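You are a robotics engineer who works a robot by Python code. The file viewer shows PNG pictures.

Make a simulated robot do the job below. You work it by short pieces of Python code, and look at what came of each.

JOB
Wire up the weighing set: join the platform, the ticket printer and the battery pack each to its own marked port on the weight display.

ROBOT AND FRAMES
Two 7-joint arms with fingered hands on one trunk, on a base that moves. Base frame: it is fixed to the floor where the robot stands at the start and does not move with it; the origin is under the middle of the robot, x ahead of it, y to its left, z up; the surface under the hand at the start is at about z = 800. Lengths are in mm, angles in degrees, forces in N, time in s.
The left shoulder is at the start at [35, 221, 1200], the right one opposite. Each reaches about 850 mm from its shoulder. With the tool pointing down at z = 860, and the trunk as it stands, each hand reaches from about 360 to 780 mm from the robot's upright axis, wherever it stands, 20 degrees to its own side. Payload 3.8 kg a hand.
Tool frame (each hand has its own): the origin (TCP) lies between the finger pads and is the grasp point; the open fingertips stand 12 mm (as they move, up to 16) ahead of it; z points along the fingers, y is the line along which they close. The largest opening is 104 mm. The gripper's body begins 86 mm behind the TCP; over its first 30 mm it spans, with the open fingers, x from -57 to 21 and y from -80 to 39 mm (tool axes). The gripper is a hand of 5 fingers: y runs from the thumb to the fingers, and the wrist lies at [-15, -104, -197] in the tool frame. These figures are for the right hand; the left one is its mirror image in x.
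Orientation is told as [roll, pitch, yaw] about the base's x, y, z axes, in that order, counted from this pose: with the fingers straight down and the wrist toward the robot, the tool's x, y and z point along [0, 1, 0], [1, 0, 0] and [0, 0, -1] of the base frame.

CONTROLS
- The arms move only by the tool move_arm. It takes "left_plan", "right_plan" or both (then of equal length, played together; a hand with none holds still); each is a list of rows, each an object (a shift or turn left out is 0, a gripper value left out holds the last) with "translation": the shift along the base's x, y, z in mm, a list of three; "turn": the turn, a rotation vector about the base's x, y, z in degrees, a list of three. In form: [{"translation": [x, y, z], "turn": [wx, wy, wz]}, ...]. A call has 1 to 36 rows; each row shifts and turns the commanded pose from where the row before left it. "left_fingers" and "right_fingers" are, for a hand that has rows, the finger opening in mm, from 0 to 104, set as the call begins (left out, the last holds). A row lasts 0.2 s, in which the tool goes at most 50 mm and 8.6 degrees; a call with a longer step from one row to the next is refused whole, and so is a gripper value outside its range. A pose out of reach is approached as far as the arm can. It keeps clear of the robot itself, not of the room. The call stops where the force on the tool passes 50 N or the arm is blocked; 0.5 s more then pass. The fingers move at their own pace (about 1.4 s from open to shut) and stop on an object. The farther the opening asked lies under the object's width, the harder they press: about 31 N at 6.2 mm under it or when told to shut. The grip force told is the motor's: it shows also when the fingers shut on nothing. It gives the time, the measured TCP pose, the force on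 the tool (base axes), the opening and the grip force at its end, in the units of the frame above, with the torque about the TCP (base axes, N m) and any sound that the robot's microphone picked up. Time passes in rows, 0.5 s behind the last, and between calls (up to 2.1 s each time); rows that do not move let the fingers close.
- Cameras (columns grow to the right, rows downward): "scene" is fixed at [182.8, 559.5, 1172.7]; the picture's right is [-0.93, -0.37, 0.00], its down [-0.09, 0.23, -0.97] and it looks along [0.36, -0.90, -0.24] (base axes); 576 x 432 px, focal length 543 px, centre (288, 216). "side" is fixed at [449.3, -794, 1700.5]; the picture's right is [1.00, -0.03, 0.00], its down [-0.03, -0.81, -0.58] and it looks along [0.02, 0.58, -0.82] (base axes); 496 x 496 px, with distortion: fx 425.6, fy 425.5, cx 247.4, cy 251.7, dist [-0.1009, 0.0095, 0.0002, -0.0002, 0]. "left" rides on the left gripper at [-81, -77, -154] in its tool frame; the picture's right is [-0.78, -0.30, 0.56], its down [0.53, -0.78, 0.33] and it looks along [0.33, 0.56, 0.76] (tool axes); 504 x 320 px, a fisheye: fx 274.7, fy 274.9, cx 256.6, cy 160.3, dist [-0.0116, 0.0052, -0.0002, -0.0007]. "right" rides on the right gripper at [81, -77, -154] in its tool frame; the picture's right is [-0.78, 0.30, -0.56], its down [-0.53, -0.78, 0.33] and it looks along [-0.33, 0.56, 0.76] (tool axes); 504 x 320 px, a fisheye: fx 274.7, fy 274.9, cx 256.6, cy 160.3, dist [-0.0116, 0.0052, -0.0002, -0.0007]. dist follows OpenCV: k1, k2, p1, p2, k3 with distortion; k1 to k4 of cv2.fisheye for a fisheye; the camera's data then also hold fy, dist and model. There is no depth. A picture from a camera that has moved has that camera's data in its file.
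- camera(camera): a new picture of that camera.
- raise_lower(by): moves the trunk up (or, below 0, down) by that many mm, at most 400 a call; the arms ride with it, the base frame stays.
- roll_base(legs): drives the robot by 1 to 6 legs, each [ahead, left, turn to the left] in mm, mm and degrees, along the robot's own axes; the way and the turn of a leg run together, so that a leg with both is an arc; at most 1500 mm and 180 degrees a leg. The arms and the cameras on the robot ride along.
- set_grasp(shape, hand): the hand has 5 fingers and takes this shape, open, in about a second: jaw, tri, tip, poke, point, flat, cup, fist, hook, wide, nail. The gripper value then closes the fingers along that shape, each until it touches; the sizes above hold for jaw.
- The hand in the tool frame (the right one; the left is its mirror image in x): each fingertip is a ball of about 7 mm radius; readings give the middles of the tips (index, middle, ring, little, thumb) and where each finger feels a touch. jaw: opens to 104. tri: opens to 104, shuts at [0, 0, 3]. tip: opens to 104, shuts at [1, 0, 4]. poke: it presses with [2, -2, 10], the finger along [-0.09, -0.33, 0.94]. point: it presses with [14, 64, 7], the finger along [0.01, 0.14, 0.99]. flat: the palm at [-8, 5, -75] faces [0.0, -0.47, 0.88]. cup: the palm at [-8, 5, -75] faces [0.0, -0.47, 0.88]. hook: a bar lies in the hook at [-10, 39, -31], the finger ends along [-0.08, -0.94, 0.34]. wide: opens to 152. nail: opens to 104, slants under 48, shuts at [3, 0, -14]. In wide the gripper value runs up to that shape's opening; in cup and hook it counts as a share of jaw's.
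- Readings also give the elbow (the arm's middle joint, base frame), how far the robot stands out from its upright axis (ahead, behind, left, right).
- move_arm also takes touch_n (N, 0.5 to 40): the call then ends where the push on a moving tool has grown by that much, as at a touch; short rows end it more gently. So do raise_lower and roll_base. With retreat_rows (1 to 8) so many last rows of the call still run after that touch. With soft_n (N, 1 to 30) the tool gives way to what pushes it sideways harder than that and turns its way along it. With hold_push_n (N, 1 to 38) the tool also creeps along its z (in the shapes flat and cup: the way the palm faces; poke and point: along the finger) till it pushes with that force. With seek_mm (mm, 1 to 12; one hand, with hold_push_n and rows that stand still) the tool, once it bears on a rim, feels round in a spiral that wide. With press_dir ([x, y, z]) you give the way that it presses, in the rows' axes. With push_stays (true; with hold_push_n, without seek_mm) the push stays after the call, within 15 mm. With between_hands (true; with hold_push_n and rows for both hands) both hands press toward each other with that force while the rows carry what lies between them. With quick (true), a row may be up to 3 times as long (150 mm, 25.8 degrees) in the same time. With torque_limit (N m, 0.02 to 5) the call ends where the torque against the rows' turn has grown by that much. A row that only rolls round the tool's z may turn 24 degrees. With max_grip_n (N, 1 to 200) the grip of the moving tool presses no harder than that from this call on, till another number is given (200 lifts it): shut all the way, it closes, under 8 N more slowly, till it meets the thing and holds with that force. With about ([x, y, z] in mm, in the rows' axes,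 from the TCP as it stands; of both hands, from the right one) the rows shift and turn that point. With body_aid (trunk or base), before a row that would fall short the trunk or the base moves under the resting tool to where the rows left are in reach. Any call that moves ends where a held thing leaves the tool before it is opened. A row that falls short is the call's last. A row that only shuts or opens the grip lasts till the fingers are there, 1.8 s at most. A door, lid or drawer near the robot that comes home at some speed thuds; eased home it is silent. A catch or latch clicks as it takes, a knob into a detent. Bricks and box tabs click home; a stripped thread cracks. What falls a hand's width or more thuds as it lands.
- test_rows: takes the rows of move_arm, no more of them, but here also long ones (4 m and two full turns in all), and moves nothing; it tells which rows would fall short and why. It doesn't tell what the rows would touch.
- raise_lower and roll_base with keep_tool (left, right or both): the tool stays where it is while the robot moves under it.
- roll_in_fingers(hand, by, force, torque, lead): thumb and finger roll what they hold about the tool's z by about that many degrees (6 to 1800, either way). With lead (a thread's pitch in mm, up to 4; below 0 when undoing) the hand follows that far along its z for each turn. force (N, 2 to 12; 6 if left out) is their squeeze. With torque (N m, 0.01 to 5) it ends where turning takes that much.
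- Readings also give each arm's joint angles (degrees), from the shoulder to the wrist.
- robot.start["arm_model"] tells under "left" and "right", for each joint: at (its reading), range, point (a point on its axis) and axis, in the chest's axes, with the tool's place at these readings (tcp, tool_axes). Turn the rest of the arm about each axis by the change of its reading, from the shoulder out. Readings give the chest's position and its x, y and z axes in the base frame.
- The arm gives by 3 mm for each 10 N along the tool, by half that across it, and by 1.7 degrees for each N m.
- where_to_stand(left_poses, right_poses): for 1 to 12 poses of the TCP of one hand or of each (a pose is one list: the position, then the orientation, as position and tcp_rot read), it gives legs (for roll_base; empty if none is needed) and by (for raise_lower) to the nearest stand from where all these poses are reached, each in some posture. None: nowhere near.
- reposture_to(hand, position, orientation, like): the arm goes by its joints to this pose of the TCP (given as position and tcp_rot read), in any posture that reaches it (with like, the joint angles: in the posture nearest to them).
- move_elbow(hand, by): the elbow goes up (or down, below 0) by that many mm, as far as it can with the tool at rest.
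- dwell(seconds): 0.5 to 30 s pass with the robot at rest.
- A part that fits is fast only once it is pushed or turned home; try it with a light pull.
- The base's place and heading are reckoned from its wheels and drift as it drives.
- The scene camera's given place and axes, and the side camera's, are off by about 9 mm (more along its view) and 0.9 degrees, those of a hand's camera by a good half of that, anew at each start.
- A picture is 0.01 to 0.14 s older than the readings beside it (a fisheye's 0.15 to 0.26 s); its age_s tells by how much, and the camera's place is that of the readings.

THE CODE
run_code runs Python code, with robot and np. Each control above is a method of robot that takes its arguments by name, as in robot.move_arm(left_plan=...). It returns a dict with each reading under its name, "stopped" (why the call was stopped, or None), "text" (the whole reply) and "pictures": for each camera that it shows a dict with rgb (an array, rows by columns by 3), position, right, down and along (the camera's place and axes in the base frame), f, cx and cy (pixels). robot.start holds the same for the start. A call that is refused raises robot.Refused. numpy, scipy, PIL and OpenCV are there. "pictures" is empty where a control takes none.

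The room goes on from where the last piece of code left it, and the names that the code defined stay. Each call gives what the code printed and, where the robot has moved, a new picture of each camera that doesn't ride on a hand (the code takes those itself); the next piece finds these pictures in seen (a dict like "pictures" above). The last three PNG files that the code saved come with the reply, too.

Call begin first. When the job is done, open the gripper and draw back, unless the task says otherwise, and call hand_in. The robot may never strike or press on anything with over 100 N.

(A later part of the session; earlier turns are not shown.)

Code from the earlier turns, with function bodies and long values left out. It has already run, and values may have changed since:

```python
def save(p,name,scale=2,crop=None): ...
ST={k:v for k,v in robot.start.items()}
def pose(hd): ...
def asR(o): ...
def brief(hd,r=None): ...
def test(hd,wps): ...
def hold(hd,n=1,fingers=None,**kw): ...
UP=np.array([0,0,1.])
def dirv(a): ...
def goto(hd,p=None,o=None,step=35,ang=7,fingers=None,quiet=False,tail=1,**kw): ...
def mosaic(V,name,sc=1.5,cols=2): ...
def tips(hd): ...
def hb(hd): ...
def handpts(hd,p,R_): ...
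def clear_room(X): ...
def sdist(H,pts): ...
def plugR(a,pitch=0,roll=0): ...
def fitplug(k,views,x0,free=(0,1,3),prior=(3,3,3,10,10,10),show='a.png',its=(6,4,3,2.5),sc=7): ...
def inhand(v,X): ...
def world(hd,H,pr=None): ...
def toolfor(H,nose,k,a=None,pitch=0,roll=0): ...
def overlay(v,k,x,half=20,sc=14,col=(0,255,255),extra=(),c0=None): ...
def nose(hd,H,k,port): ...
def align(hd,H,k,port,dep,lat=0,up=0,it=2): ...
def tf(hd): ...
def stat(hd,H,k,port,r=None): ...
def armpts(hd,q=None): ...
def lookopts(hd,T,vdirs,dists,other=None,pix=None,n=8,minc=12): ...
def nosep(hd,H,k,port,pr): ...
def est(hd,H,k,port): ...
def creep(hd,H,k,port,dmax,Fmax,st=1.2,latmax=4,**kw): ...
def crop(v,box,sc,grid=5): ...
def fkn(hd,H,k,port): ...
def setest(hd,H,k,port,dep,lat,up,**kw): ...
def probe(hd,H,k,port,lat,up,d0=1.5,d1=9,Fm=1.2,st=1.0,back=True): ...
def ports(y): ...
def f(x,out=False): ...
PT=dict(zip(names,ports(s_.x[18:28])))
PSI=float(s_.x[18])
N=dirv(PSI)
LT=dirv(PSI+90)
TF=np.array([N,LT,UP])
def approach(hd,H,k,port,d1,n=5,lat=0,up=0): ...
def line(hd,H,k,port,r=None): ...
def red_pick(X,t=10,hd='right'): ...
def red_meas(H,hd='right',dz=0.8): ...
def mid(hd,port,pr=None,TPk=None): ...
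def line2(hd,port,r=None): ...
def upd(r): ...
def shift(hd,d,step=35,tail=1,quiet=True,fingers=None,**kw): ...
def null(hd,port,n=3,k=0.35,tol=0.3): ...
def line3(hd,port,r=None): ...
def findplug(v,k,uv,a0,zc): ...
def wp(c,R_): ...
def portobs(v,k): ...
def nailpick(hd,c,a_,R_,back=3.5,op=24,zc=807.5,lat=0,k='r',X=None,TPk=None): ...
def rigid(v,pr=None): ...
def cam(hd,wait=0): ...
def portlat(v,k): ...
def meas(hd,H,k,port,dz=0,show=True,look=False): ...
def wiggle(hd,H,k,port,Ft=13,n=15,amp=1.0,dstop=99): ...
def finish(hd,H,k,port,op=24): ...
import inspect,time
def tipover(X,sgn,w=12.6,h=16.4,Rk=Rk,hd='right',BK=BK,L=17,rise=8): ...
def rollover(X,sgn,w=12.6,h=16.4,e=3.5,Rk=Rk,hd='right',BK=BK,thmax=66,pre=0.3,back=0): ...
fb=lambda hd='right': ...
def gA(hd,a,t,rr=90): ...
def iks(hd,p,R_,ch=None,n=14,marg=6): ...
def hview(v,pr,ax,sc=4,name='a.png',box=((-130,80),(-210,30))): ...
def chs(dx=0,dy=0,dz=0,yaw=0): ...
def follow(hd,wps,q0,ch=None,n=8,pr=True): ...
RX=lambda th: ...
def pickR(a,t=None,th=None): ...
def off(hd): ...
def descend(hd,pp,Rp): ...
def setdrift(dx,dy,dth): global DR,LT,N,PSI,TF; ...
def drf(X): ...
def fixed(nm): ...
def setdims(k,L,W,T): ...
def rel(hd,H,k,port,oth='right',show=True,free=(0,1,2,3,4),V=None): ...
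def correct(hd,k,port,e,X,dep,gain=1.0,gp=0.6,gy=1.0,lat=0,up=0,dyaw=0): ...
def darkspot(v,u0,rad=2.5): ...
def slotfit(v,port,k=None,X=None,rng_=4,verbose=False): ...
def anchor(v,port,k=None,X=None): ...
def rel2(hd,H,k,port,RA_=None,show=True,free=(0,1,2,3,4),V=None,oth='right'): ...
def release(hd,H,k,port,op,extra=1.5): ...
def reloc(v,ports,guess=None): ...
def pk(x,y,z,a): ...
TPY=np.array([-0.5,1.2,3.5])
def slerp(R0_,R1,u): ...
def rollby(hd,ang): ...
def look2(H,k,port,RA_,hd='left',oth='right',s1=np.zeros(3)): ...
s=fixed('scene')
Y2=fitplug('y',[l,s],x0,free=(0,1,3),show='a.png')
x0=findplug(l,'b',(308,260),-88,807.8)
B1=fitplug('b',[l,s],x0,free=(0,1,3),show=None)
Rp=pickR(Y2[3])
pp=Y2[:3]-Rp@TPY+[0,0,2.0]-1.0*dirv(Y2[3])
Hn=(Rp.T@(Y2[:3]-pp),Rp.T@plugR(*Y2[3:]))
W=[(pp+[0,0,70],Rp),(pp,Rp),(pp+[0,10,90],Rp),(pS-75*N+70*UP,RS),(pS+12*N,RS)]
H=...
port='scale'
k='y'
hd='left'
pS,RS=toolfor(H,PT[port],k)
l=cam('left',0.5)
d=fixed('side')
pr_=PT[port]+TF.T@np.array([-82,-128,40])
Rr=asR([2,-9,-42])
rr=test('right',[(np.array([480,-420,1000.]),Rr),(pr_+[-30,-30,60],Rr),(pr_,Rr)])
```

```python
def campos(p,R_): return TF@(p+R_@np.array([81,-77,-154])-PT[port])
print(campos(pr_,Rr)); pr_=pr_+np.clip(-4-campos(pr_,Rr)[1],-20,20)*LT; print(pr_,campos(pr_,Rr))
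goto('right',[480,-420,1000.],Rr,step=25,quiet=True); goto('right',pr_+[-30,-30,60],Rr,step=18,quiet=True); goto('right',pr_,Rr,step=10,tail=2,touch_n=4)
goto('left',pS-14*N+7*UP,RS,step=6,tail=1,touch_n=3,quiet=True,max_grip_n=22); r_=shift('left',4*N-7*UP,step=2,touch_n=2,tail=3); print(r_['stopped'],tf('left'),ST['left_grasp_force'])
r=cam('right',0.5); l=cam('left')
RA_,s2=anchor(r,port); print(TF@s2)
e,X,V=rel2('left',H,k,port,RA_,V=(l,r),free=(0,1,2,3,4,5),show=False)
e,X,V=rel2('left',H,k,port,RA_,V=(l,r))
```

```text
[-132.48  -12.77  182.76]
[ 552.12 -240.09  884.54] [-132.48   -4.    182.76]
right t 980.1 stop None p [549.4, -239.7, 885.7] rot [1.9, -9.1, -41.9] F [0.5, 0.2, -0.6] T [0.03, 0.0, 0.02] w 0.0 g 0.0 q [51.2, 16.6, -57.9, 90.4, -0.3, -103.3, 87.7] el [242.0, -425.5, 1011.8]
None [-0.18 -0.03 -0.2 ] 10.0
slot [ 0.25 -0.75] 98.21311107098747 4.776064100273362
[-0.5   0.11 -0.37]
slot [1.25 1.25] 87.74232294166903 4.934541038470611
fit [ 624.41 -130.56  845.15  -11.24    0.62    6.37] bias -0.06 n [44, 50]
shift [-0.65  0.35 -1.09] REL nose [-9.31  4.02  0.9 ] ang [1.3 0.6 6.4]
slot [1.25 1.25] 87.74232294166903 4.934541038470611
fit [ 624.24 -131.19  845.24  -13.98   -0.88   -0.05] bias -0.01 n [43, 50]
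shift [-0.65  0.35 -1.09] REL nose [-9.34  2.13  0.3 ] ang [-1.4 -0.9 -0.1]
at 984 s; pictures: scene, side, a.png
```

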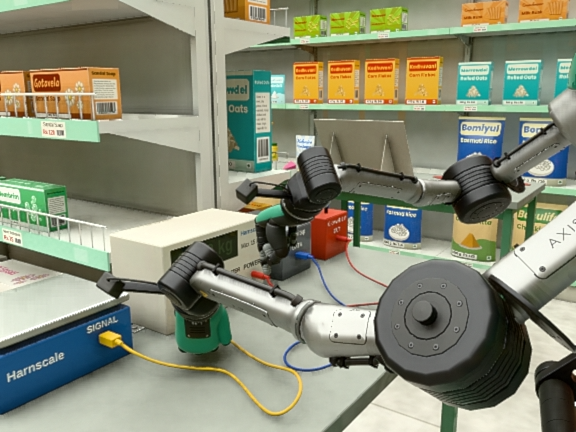

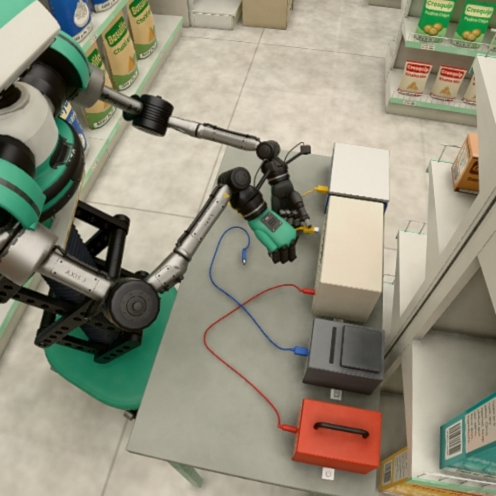

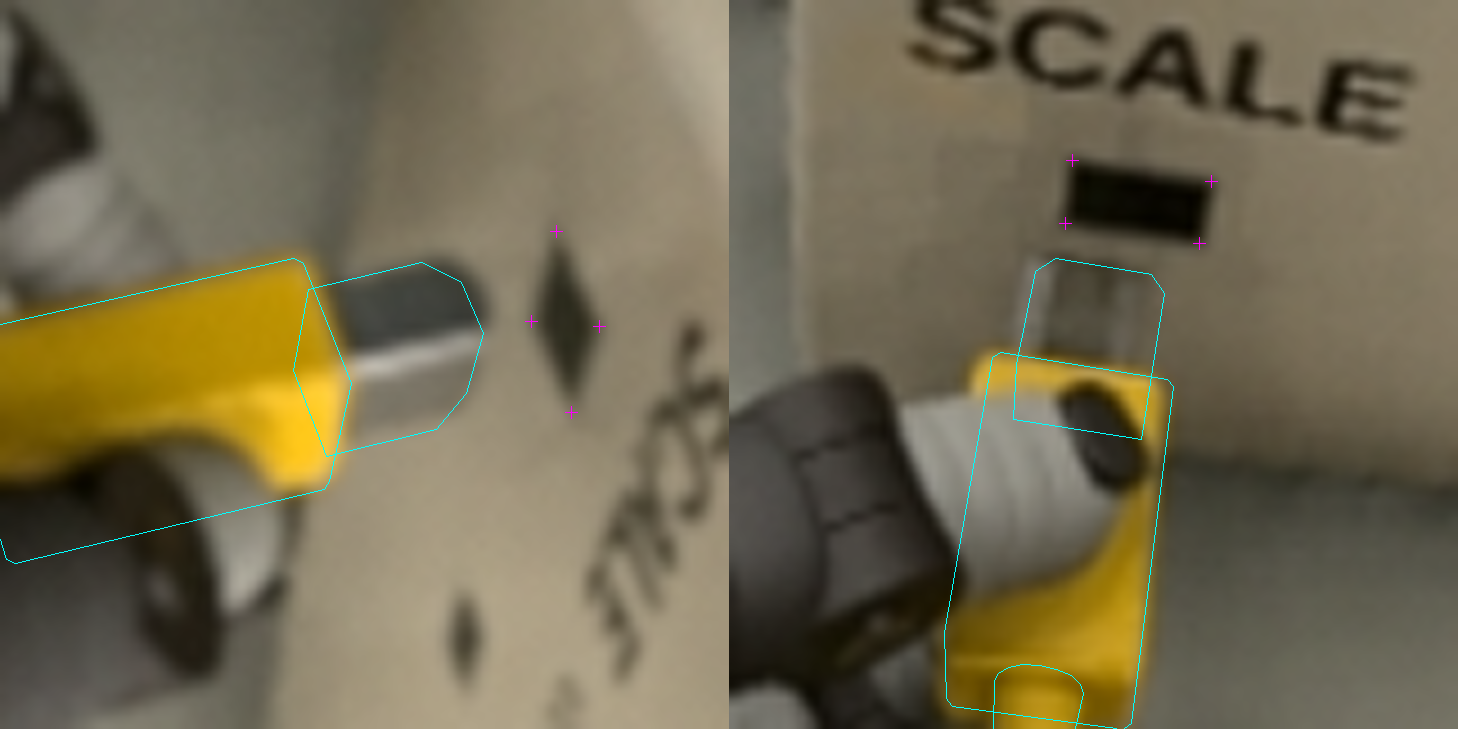

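```python
src=inspect.getsource(fitplug)
src=src.replace("def fitplug(k,views,x0,","def fitplug(k,views,x0,").replace("for q,s in zip(Q,Sx):","for q,s,v_ in zip(Q,Sx,views):")
src=src.replace("            P,n=P[ok],n[ok];","""            if MASK is not None:
                for caps in MASK(x):
                    ok&=sdist(hull(q,caps),P)[0]>0
            P,n=P[ok],n[ok];""")
exec(src); MASK=None
sph=np.array([[np.cos(a)*np.cos(b),np.sin(a)*np.cos(b),np.sin(b)] for a in np.arange(0,6.28,.5) for b in(-1.1,-.55,0,.55,1.1)])
def thumbmask(x):
    p,R_=pose('left'); t0=np.array(ST['left_fingertips'][4]); pts=np.vstack([t0+8.2*sph,np.array([0,-21,-18])+10*sph,np.array([-2,-30,-45])+12*sph])
    return [p+pts@R_.T+MOFF]
MOFF=TF.T@np.array([-0.65,0.35,-1.09]); MASK=thumbmask
la,_=anchor(V[0],port); ra=dict(RA_); X0=world('left',H,(l['tcp'],l['R'])); X0[:3]+=MOFF
for fr in((0,1,2,3,4,5),(0,1,2,3,4)):
    X=fitplug(k,[la,ra],X0,free=fr,prior=(3,3,3,5,3,3),show='a.png',sc=10); print(TF@(X[:3]+plugR(*X[3:])[:,0]*26-PT[port]),X[3]-PSI,X[4:])
```

```text
slot [1.25 1.25] 87.74232294166903 4.934541038470611
fit [ 624.4  -130.62  845.16  -11.59    0.51    5.88] bias -0.05 n [42, 46]
[-9.3   3.8   0.85] 0.9872120783970093 [0.51 5.88]
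fit [ 624.21 -131.15  845.31  -14.14   -1.04   -0.05] bias 0.02 n [42, 46]
[-9.38  2.09  0.3 ] -1.5616261954164212 [-1.04 -0.05]
at 984 s; pictures: a.png
```

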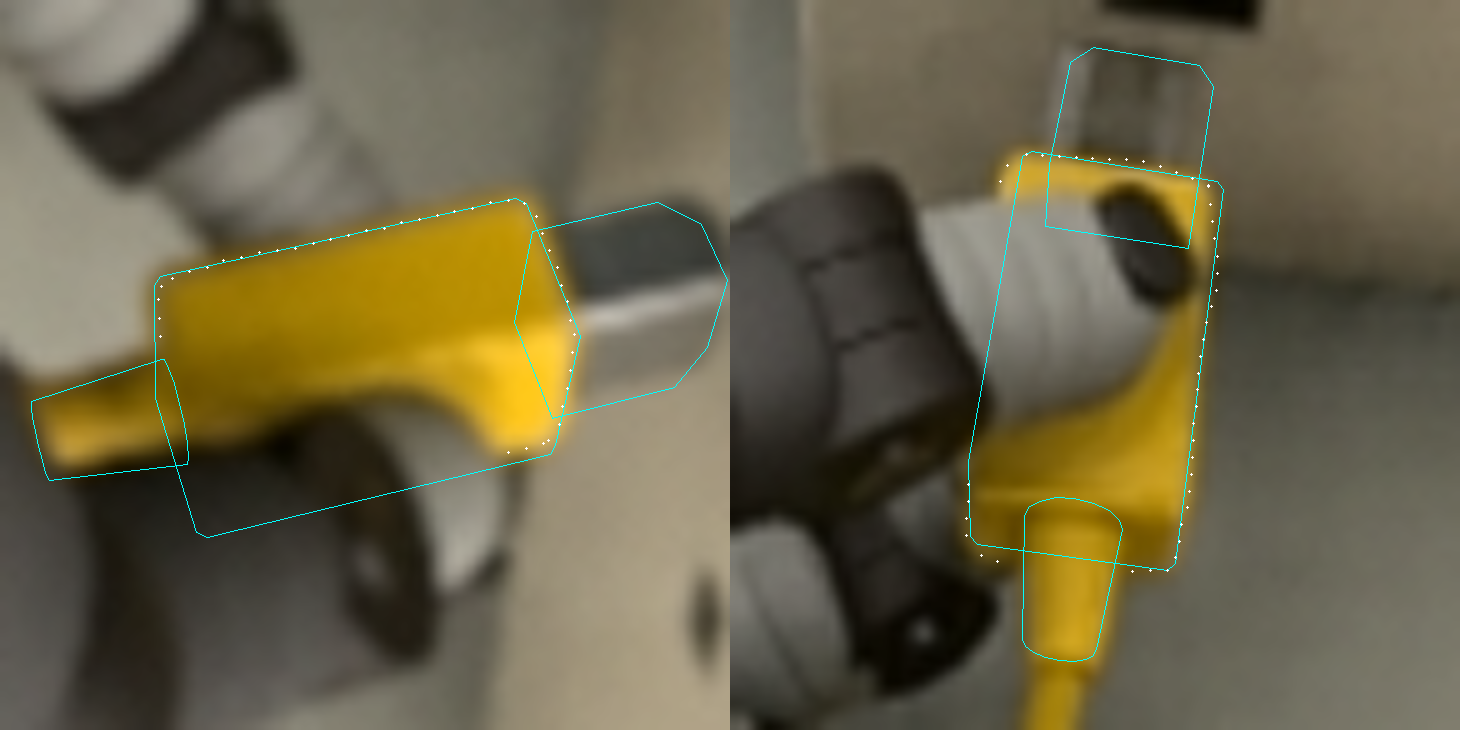

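```python
X=fitplug(k,[la,ra],X0,free=(0,1,2,3,4,5),prior=(3,3,3,5,3,3),show=None); e=TF@(X[:3]+plugR(*X[3:])[:,0]*26-PT[port])
H=inhand(V[0],np.r_[X[:3]-MOFF,X[3:]]); print(H[0])
rollby('left',-4.0); correct('left',k,port,e,X,-6.5,gp=0.5,gy=0.8); print(tf('left'))
F6=(0,1,2,3,4,5); e,X,V=rel2('left',H,k,port,RA_,free=F6)
```

```text
fit [ 624.4  -130.62  845.16  -11.59    0.51    5.88] bias -0.05 n [42, 46]
[-0.96 -1.02  7.33]
[-0.13  0.24 -0.17]
slot [1.5 2. ] 88.2248483299916 4.8425116645422275
fit [ 625.82 -134.85  844.71  -12.71   -1.52    1.83] bias -0.01 n [42, 43]
shift [-0.68  0.52 -1.61] REL nose [-7.   -0.52 -0.51] ang [-0.1 -1.5  1.8]
at 987 s; pictures: scene, side, a.png
```

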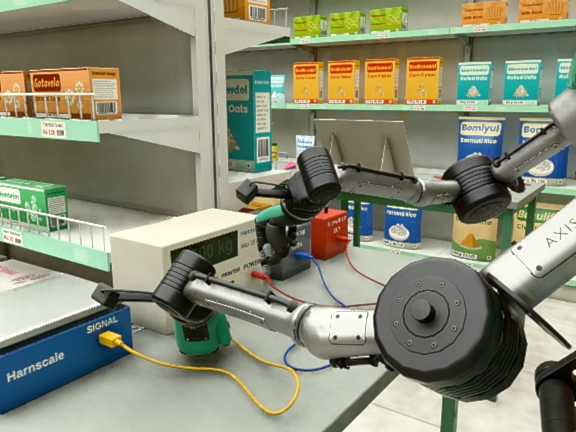

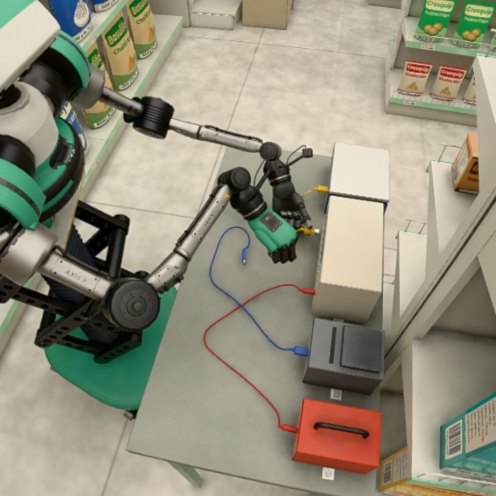

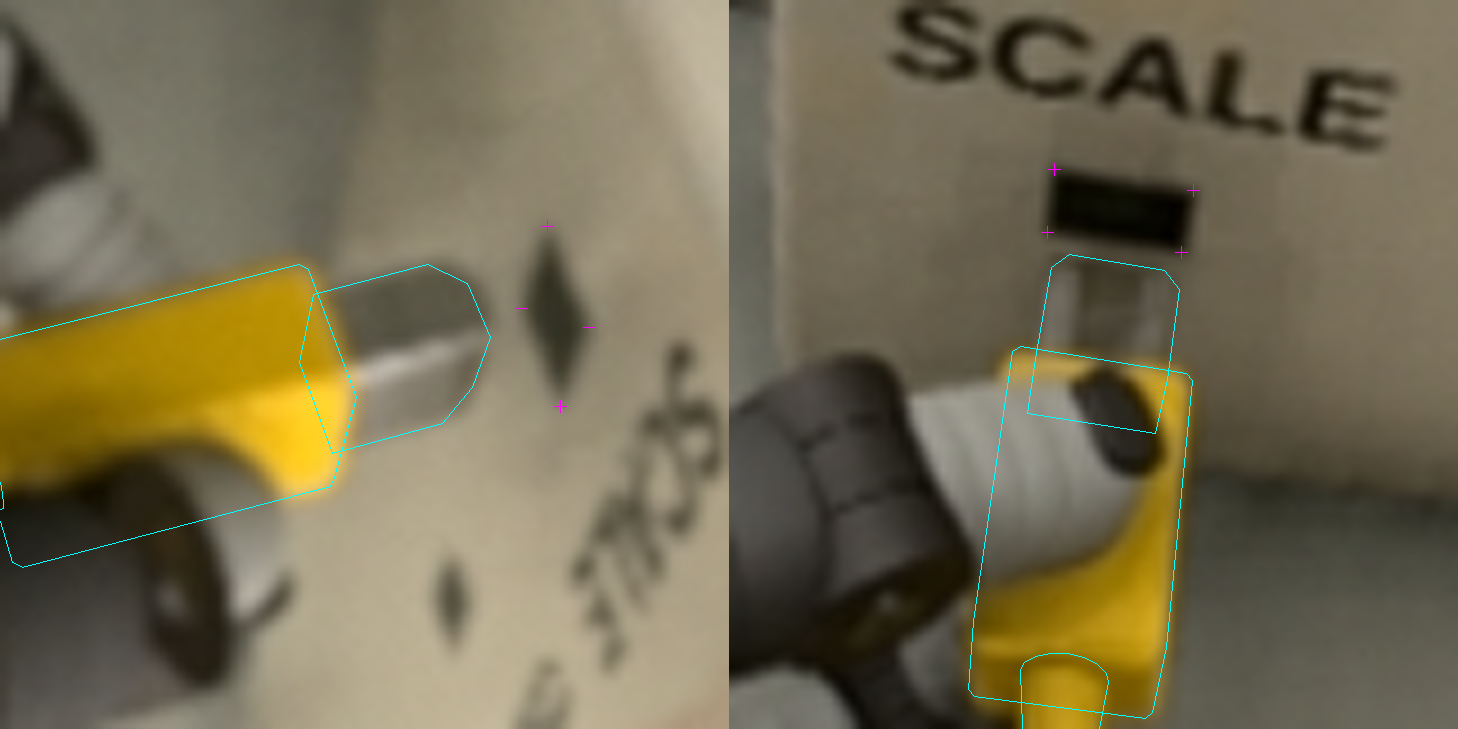

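```python
correct('left',k,port,e,X,-5,gp=0.4,gy=0.5,lat=-0.3,up=0.1)
e,X,V=rel2('left',H,k,port,RA_,free=F6,show=False); H=inhand(V[0],X); S1=TF.T@np.array([-0.7,0.4,-1.3]); MOFF=S1
if abs(e[1]+0.3)>0.3 or abs(e[2])>0.3: shift('left',0.8*((-0.3-e[1])*LT-e[2]*UP),tail=1)
for i in range(16):
    r_=shift(hd,1.0*N,tail=2,max_grip_n=23); line(hd,H,k,port,r_)
    if tf(hd)[0]<-4 or 'snap' in r_['text']: break
X=look2(H,k,port,RA_,s1=S1)
```

```text
slot [1.   1.25] 87.4413441697691 5.714820217939698
fit [ 627.46 -134.93  844.82  -12.45   -1.22    2.56] bias -0.01 n [43, 44]
shift [-0.46  0.33 -1.02] REL nose [-5.38 -0.12 -0.28] ang [ 0.1 -1.2  2.6]
  fk [-4.31 -1.43 -0.57] F [ 0.93 -0.26 -0.16] w 9.6 g 10.5 i [-1.1, 11.0, 4.4] [-1.4, 7.1, 3.3] t [-1.1, -12.1, 2.7] [-1.0, -6.5, 3.1]  
  fk [-2.77  0.06  0.6 ] F [-0.38 -0.35  0.03] w 9.6 g 10.2 i [-1.1, 11.0, 4.4] [-1.7, 7.2, 2.9] t [-1.1, -12.1, 2.7] [-1.0, -5.8, 3.2]  
  fk [-1.69 -0.45  0.71] F [-0.29 -0.15 -0.53] w 9.6 g 9.8 i [-1.1, 11.0, 4.4] [-1.3, 6.7, 2.8] t [-1.1, -12.1, 2.7] [-0.7, -5.9, 3.3]  
  fk [-0.86 -0.1   0.61] F [ 0.23  0.04 -0.71] w 9.6 g 9.7 i [-1.1, 11.0, 4.4] [-0.8, 7.3, 2.8] t [-1.1, -12.1, 2.7] [-1.2, -5.6, 2.7]  
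  fk [ 0.54 -0.64  1.49] F [-0.22  0.21 -0.07] w 9.6 g 10.5 i [-1.1, 11.0, 4.4] [-1.2, 7.2, 3.6] t [-1.1, -12.1, 2.7] [-1.1, -5.5, 3.8]  
  fk [ 1.05 -0.37  0.04] F [ 0.04 -0.5   0.15] w 9.6 g 10.0 i [-1.1, 11.0, 4.4] [-0.8, 6.8, 2.5] t [-1.1, -12.1, 2.7] [-0.9, -6.3, 2.5]  
  fk [2.55 0.03 0.41] F [-1.15  0.04 -0.96] w 9.6 g 10.2 i [-1.1, 11.0, 4.4] [-1.0, 6.6, 3.5] t [-1.1, -12.1, 2.7] [-0.7, -5.3, 3.3]  
  fk [3.32 0.28 0.99] F [-1.42 -0.02 -0.4 ] w 9.6 g 9.8 i [-1.1, 11.0, 4.4] [-0.8, 6.4, 2.6] t [-1.1, -12.1, 2.7] [-0.9, -7.2, 3.4]  
  fk [3.91 0.24 0.64] F [-2.99  0.06 -0.24] w 8.5 g 23.2 i [-0.4, 9.8, 4.4] [-1.1, 7.2, 2.6] t [-1.4, -11.1, 2.9] [-0.6, -5.6, 2.9]  
  fk [ 4.01  0.33 -0.49] F [-3.53  0.27  0.06] w 7.8 g 22.5 i [-0.4, 9.8, 4.4] [-1.6, 7.3, 3.1] t [-1.4, -11.1, 2.9] [-1.1, -6.5, 2.7]  
  fk [5.39 0.16 0.74] F [-4.64  0.33 -0.14] w 7.8 g 23.4 i [-0.4, 9.8, 4.4] [-1.3, 7.1, 2.7] t [0.5, -11.5, 2.9] [-0.2, -6.1, 2.8]  
fit [ 636.45 -136.61  843.73  -13.05    1.38    2.57] bias 0.04 n [43, 44]
nose [ 3.76 -0.08 -0.18] ang [-0.5  1.4  2.6] inhand [0.3  0.6  6.11]
at 998 s; pictures: scene, side, a.png
```

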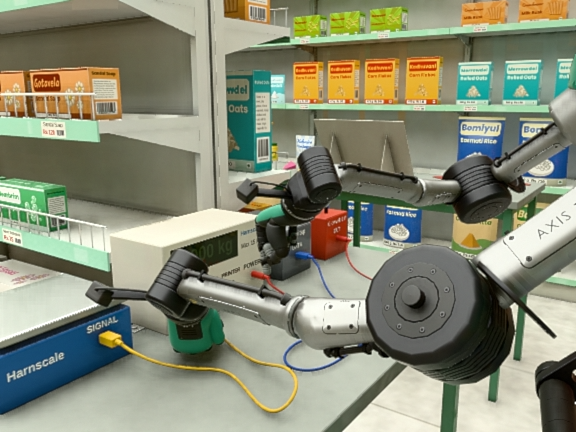

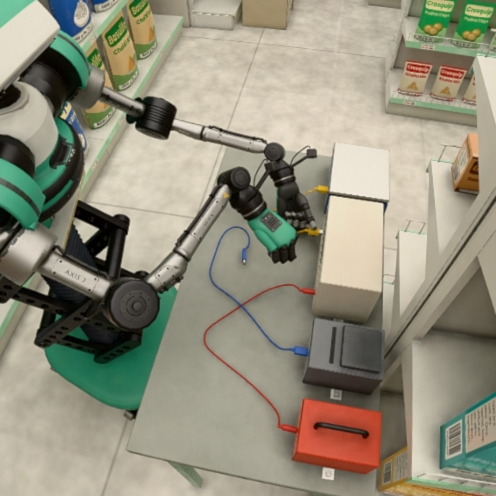

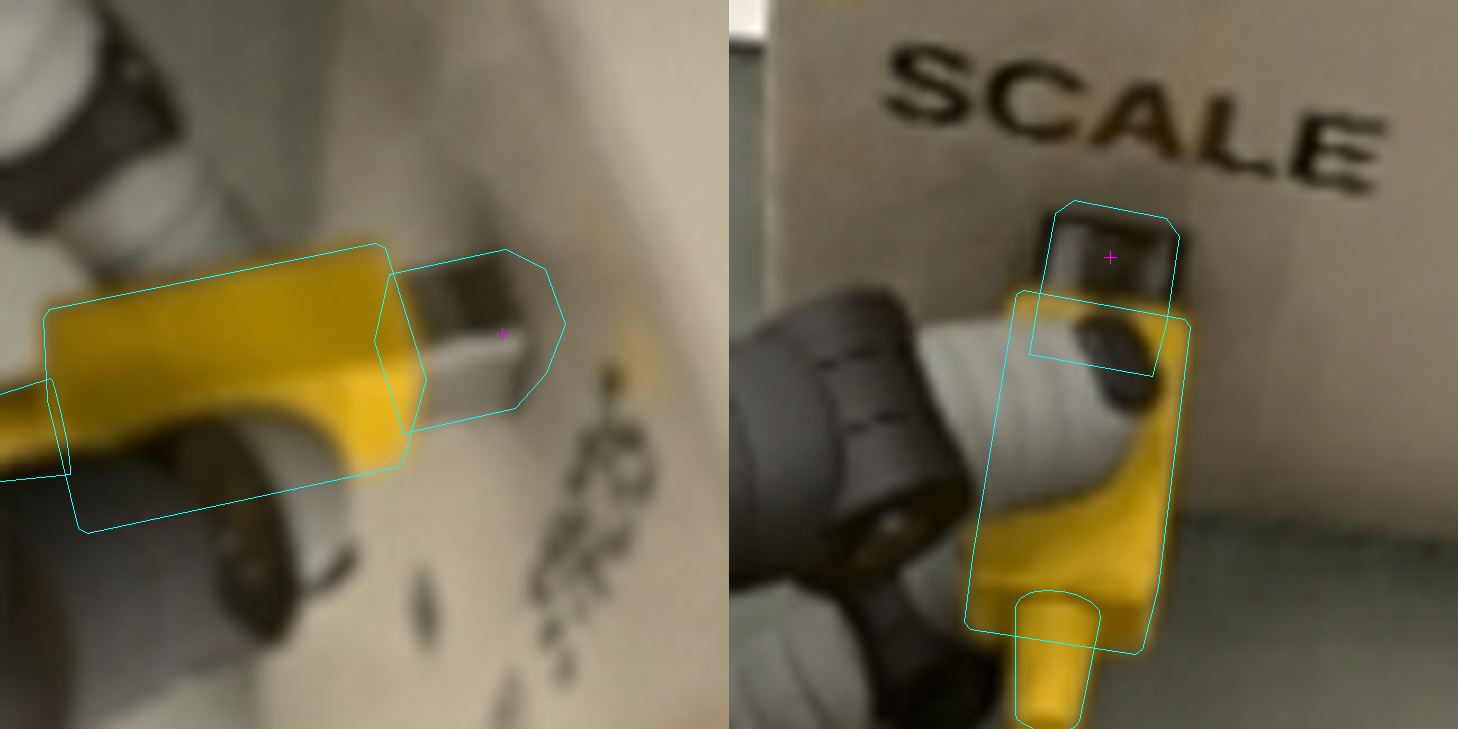

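```python
r_=shift(hd,0.6*UP+1.0*N,tail=2); line(hd,H,k,port,r_)
sn=wiggle(hd,H,k,port,Ft=15,n=14,amp=0.7); print(sn)
X=look2(H,k,port,RA_,s1=S1)
```

```text
fk [6.56 0.54 0.52] F [-3.07  0.08 -0.78] w 7.8 g 23.3 i [-0.4, 9.8, 4.4] [-1.4, 6.9, 4.7] t [-0.7, -11.0, 2.8] [-1.1, -6.5, 2.8]  
  fk [6.88 0.59 0.88] F [-4.7  -0.26 -0.09] w 7.8 g 22.9 i [-0.4, 9.8, 4.4] [-1.2, 6.7, 3.6] t [-1.2, -11.1, 2.2] [-1.2, -6.5, 4.0]  
  fk [ 8.86 -1.62  0.32] F [-6.91  0.76 -0.35] w 7.9 g 23.0 i [-0.4, 9.8, 4.4] [-0.8, 6.7, 3.4] t [-1.2, -11.1, 2.2] [-0.8, -5.1, 2.1]  
  fk [ 9.4  -2.33 -0.05] F [-8.73  1.01 -0.54] w 7.9 g 23.2 i [-0.4, 9.8, 4.4] [-1.0, 6.4, 2.5] t [-1.2, -11.1, 2.2] [-1.1, -6.5, 2.8]  
  fk [ 8.71 -0.26 -0.44] F [-10.11   0.05   0.98] w 8.1 g 22.7 i [-0.4, 9.8, 4.4] [-0.7, 7.0, 3.0] t [-0.5, -11.6, 1.4] [-0.3, -6.0, 3.5]  
  fk [ 9.47 -0.16 -0.64] F [-11.55   0.4   -0.32] w 7.8 g 23.2 i [-0.4, 9.8, 4.4] [-0.5, 7.2, 3.3] t [-0.5, -11.6, 1.4] [0.1, -5.9, 3.2]  
  fk [ 9.97  0.02 -0.2 ] F [-12.83   0.96  -0.64] w 7.8 g 23.4 i [-0.4, 9.8, 4.4] [-0.4, 7.7, 3.3] t [-0.5, -11.6, 1.4] [0.6, -5.6, 3.0]  
   >> heard: snap
  fk [12.95  0.2  -0.08] F [-9.85  0.35 -0.18] w 7.8 g 23.4 i [-0.4, 9.8, 4.4] [-0.7, 7.1, 2.6] t [-1.1, -11.7, 1.7] [-2.0, -6.0, 2.4]  ['heard: snap']
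  fk [13.63 -1.    1.02] F [-10.52   0.41   0.5 ] w 7.8 g 22.9 i [-0.4, 9.8, 4.4] [-1.2, 6.3, 2.6] t [-1.1, -11.7, 1.7] [-0.4, -6.1, 2.8]  
True
fit [ 644.5  -137.87  845.29  -14.87    0.9     2.65] bias -0.06 n [41, 37]
nose [11.87 -0.39  1.16] ang [-2.3  0.9  2.7] inhand [0.39 0.21 5.1 ]
at 1005 s; pictures: scene, side, a.png
```

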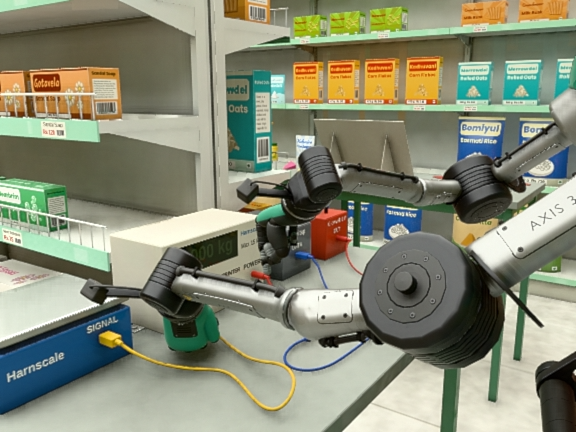

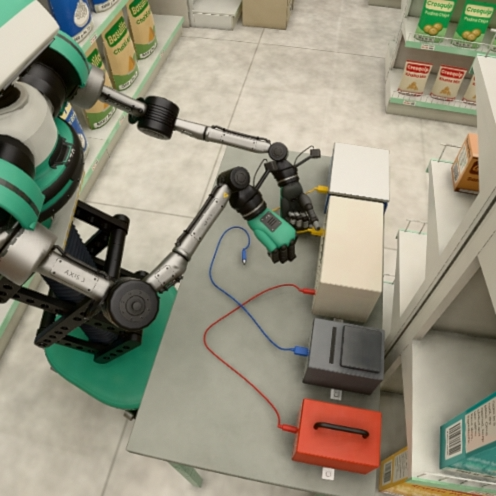

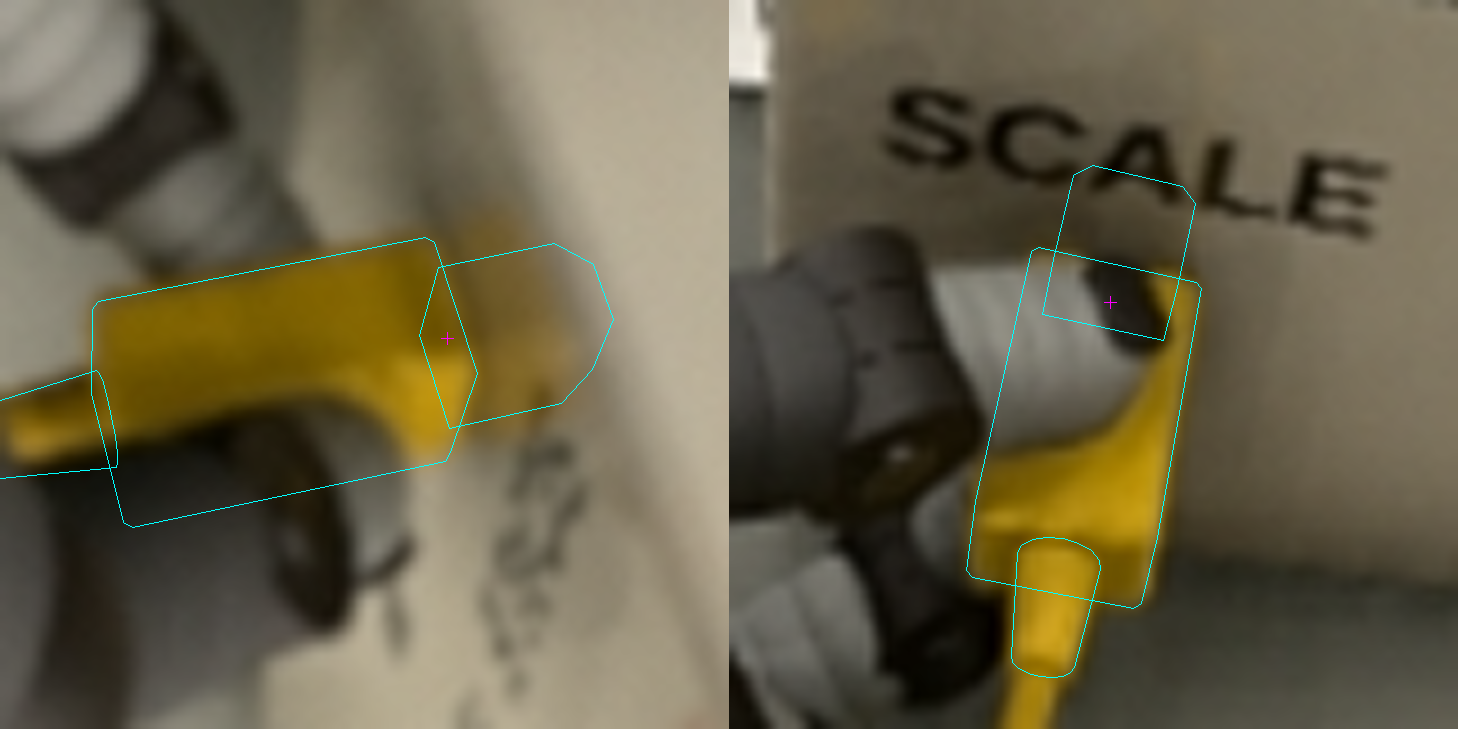

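```python
release(hd,H,k,port,22,extra=1.2)
r=cam('right',0.5); l=cam('left'); mosaic([overlay(v,None,PT[port]-15*N,45,8) for v in(l,r)],'a.png',1)
goto('right',pr_+[-40,-50,80],Rr,step=18,quiet=True); goto('right',[390,-560,1060],[0,0,-30],step=30,quiet=True)
shift('left',2*LT-10*N+14*UP,step=5,touch_n=3); shift('left',-25*N+90*UP,step=15,touch_n=4)
goto('left',[500,-120,940],pickR(-85,20),step=18,ang=6,fingers=24,quiet=True); goto('left',[450,-140,880],pickR(-88,25),step=15,tail=2)
l=cam('left',0.5); save(l,'l.png',2); s=fixed('scene'); MASK=None
B1=fitplug('b',[l,s],B1,free=(0,1,3),show='b1.png')
```

```text
fk [13.82 -0.63  0.49] F [-13.18  -0.03   0.44] w 7.8 g 22.9 i [-0.4, 9.8, 4.4] [-1.2, 6.1, 3.4] t [-1.1, -10.5, 3.5] [-0.7, -7.3, 2.7]  
  fk [13.31  0.49  0.43] F [-9.1  -0.42 -0.03] w 7.8 g 23.2 i [-0.4, 9.8, 4.4] [-1.5, 5.9, 3.1] t [-1.1, -10.5, 3.5] [-0.5, -7.2, 3.4]  
  fk [12.4  -1.3   0.07] F [-4.4  -0.32 -0.73] w 7.8 g 22.4 i [-0.4, 9.8, 4.4] [-0.9, 6.3, 2.7] t [-2.5, -11.2, 2.5] [-2.6, -7.0, 3.2]  
  fk [12.14 -1.12  0.26] F [-2.27 -0.66  0.36] w 7.8 g 23.2 i [-0.4, 9.8, 4.4] [-0.5, 5.6, 2.6] t [-2.5, -11.2, 2.5] [-1.9, -7.0, 4.0]  
  fk [12.31 -1.49 -0.92] F [-0.51  0.1   0.04] w 22.5 g 0.0 i [0.5, 18.0, 2.9] None t [-0.4, -19.2, 2.7] None  
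None [-0.05  0.7  -1.3 ]
left t 1029.3 stop None p [451.9, -140.8, 879.6] rot [-25.4, -5.5, 4.8] F [0.1, -0.4, -0.2] T [0.02, -0.01, -0.01] w 24.3 g 0.1 q [50.6, 41.9, -72.6, 119.4, 15.8, -62.8, 92.5] el [193.4, 251.2, 1040.8]
fit [ 456.23 -186.96  807.8   -89.27    0.     90.  ] bias 0.06 n [61, 55]
at 1030 s; pictures: scene, side, a.png, l.png, b1.png
```

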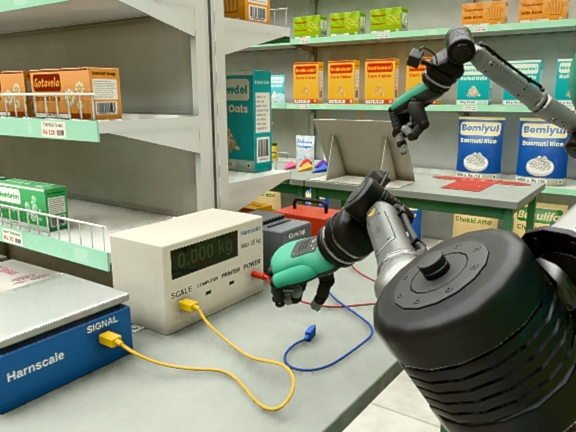

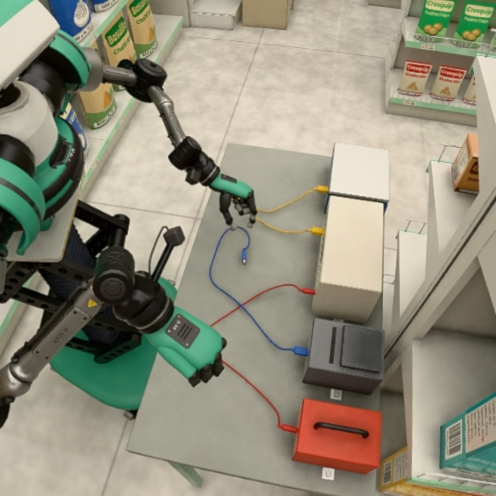

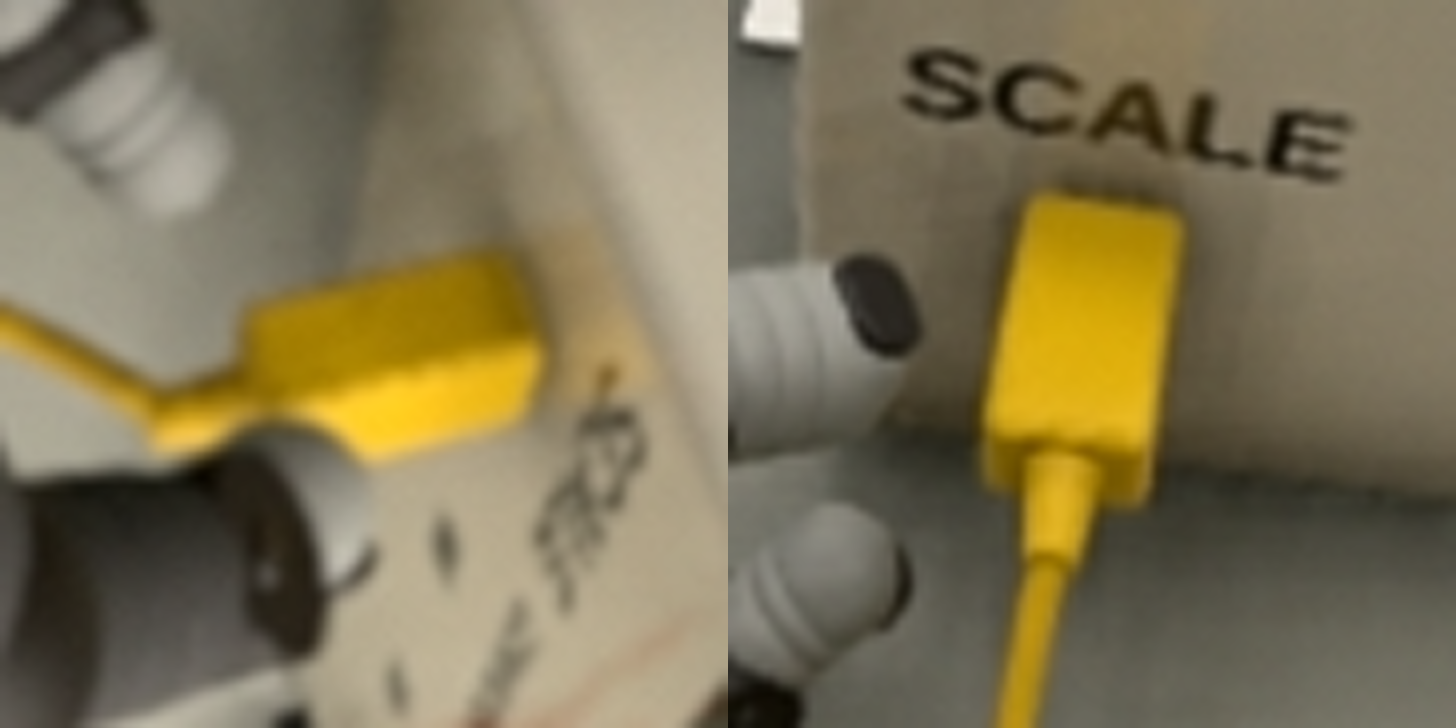

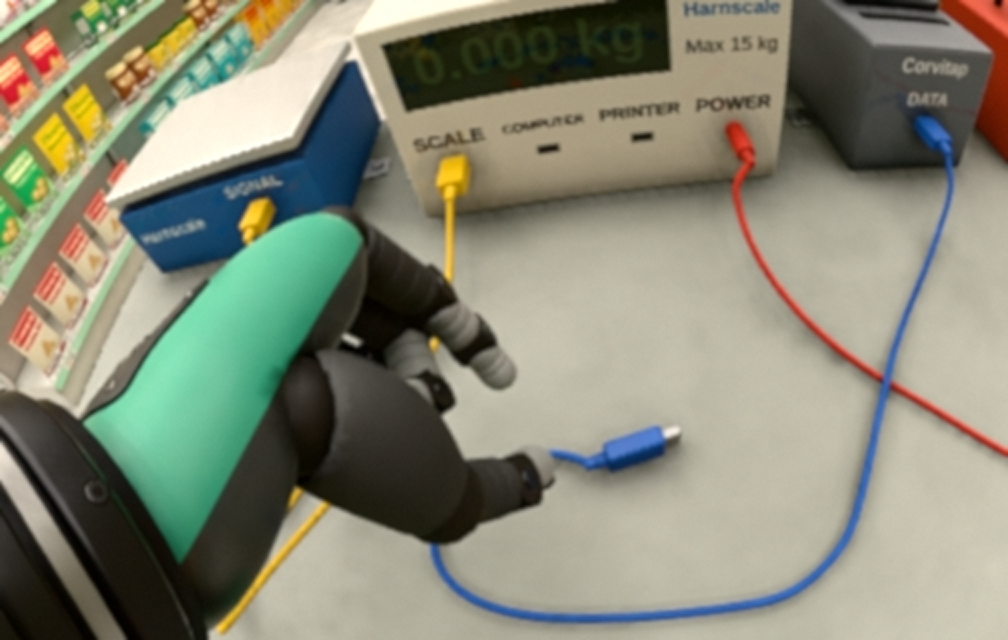

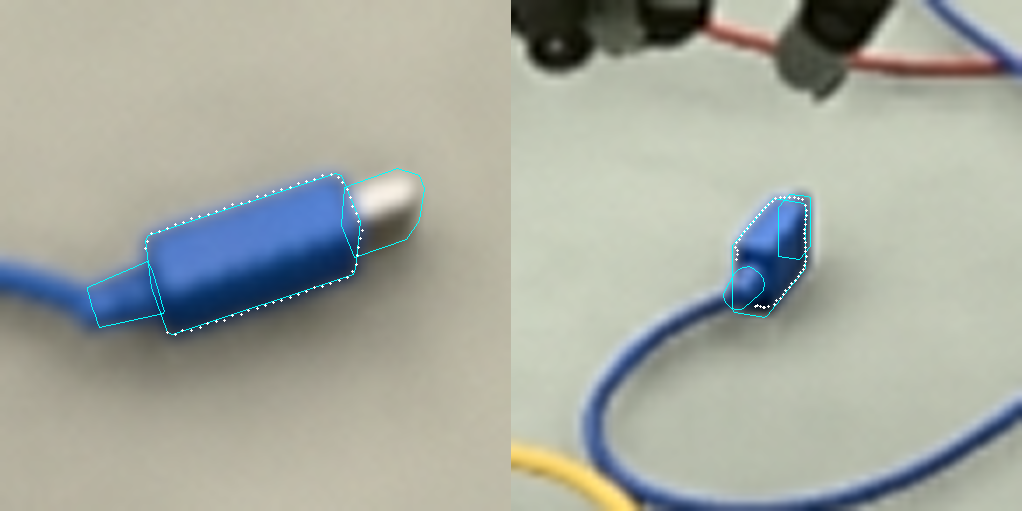

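```python
Rp=pickR(B1[3]); pp=B1[:3]-Rp@TPY+[0,0,2.0]-1.0*dirv(B1[3])
Hn=(Rp.T@(B1[:3]-pp),Rp.T@plugR(*B1[3:])); port='printer'; k='b'; pS,RS=toolfor(Hn,PT[port],k)
W=[(pp+[0,0,50],Rp),(pp,Rp),(pp+[10,-10,90],Rp),(pS-85*N+70*UP,RS),(pS+11*N,RS)]
q_=follow('left',W,ST['left_joint angles']); rr=test('left',W)
if 'every row' in rr['text']:
    goto('left',pp+[0,0,50],Rp,step=12,ang=5,fingers=20,quiet=True); goto('left',pp+[0,0,30],Rp,step=10,tail=2,touch_n=3); print(tips('left')[[0,4]])
    if descend('left',pp,Rp):
        shift('left',0.6*UP,tail=1); r_=hold('left',6,0,max_grip_n=12); brief('left'); hb('left')
        l0=cam('left'); r_=shift('left',25*UP,step=5,tail=2); hb('left'); l=cam('left',0.5)
        X0=fitplug('b',[l0],B1,free=(0,1,3),show=None); H=inhand(l0,X0); print(H[0])
        Xw=world('left',H,(l['tcp'],l['R'])); mosaic([overlay(l0,'b',X0,35,8),overlay(l,'b',Xw,35,8)],'a.png',1)
```

```text
err 0.0 [ 45.  39. -71. 114.  10. -49.  99.] [ 185.  237. 1015.]
   err 0.0 [ 40.  36. -72. 107.   4. -43. 101.] [174. 227. 998.]
   err 0.0 [ 49.  37. -70. 115.  16. -53.  97.] [ 202.  230. 1026.]
   err 0.0 [ 35.  15. -40.  95.  49. -64. 157.] [185. 136. 962.]
   err 0.0 [ 47.   2. -40.  55.  58. -52. 135.] [235.  66. 998.]
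every row is in reach
left fingertips at the last pose, as now bent (base frame): [[618.0, -252.0, 827.0], [589.0, -212.0, 855.0], [571.0, -212.0, 859.0], [558.0, -211.0, 861.0], [619.0, -255.0, 866.0]]
left t 1032.8 stop None p [455.1, -183.7, 842.2] rot [-38.1, -4.4, 4.6] F [0.0, -0.3, 0.6] T [0.0, -0.04, -0.02] w 18.9 g 0.1 q [43.4, 37.8, -72.0, 110.6, 8.4, -46.2, 99.9] el [183.1, 233.2, 1009.3]
[[ 471.26 -185.25  840.44]
 [ 438.45 -186.94  838.32]]
off [ 1.72 -0.05  0.49] [0.6  0.4  0.29]
3.0 [ 0.1  -0.28  0.1 ] [813.73 811.62] None
2.0 [0.1  0.28 0.32] [812.97 810.77] [None, None, None, None, [5.6, -19.8, 10.7]]
1.0 [0.23 0.43 2.14] [812.51 810.92] [None, None, None, None, [4.7, -19.1, 12.2]]
left t 1041.6 stop None p [454.8, -183.3, 812.7] rot [-38.2, -4.5, 4.5] F [0.2, 1.3, 0.6] T [-0.01, 0.0, 0.01] w 6.3 g 4.9 q [40.5, 36.4, -72.1, 106.8, 4.8, -42.8, 100.6] el [172.7, 226.4, 999.9]
   tips [-0.1, 7.6, 3.7] [0.8, -12.7, 2.4] touch [[-1.2, 3.3, 3.9], None, None, None, [-0.3, -6.9, 4.4]]
   tips [-0.1, 7.6, 3.7] [0.8, -12.7, 2.4] touch [[-0.6, 2.9, 3.7], None, None, None, [-1.1, -7.5, 2.3]]
fit [ 454.31 -188.07  807.8   -90.64    0.     90.  ] bias -0.02 n [42]
[ 0.   -1.2   7.51]
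at 1044 s; pictures: scene, side, a.png
```

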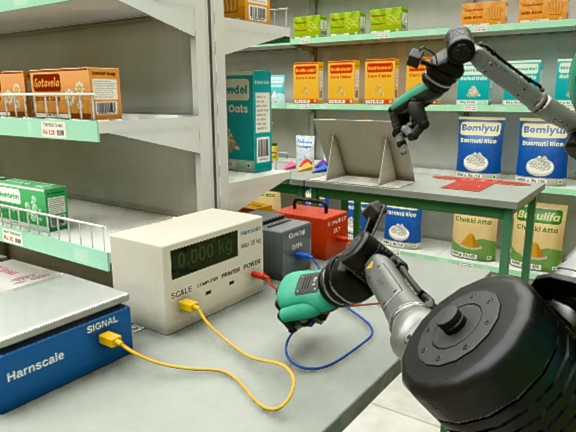

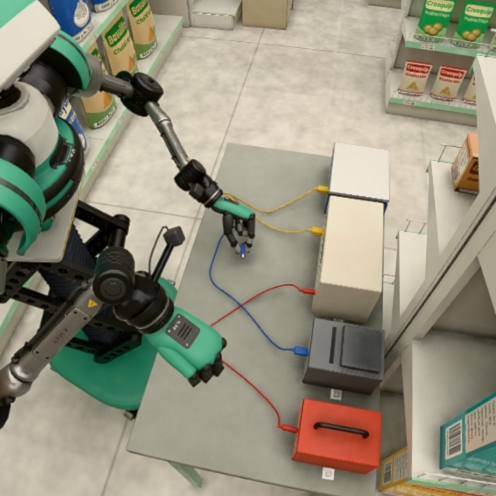

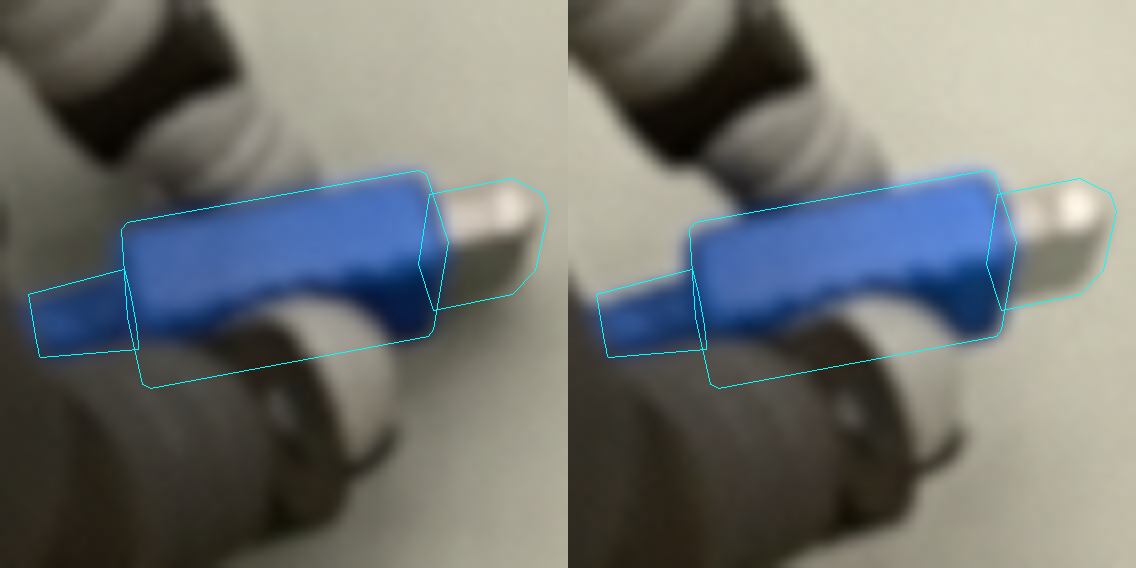

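```python
pS,RS=toolfor(H,PT[port],k)
goto('left',pp+[15,-15,85],Rp,step=14,quiet=True,max_grip_n=16)
goto('left',pS-75*N+70*UP,RS,step=9,ang=4,quiet=True); goto('left',pS-35*N+22*UP,RS,step=9,tail=2); hb('left')
l=cam('left',0.5); save(l,'l.png',2); d=fixed('side'); save(d,'d.png',4,(170,150,400,380))
pr_=PT[port]+TF.T@np.array([-82,-120,44]); Rr=asR([2,-9,-42]); print(pr_,clear_room(handpts('right',pr_,Rr)),campos(pr_,Rr))
rr=test('right',[(np.array([460,-500,1000.]),Rr),(pr_+[-30,-30,60],Rr),(pr_,Rr)])
```

```text
left t 1053.3 stop None p [575.0, -239.1, 865.9] rot [10.5, 83.3, 126.0] F [0.0, -0.2, -0.5] T [0.01, -0.04, 0.01] w 4.6 g 7.7 q [41.5, 9.6, -42.0, 74.5, 54.7, -57.2, 146.8] el [212.1, 104.4, 978.1]
   tips [-0.1, 7.6, 3.7] [-0.8, -12.5, 3.4] touch [[-1.4, 2.8, 4.2], None, None, None, [-1.0, -7.1, 2.6]]
[ 525.77 -358.12  888.54] 47.58942719604462 [-132.48   -4.77  186.76]
every row is in reach
right fingertips at the last pose, as now bent (base frame): [[531.0, -360.0, 884.0], [515.0, -361.0, 933.0], [499.0, -371.0, 940.0], [489.0, -378.0, 946.0], [525.0, -351.0, 927.0]]
at 1054 s; pictures: scene, side, l.png, d.png
```

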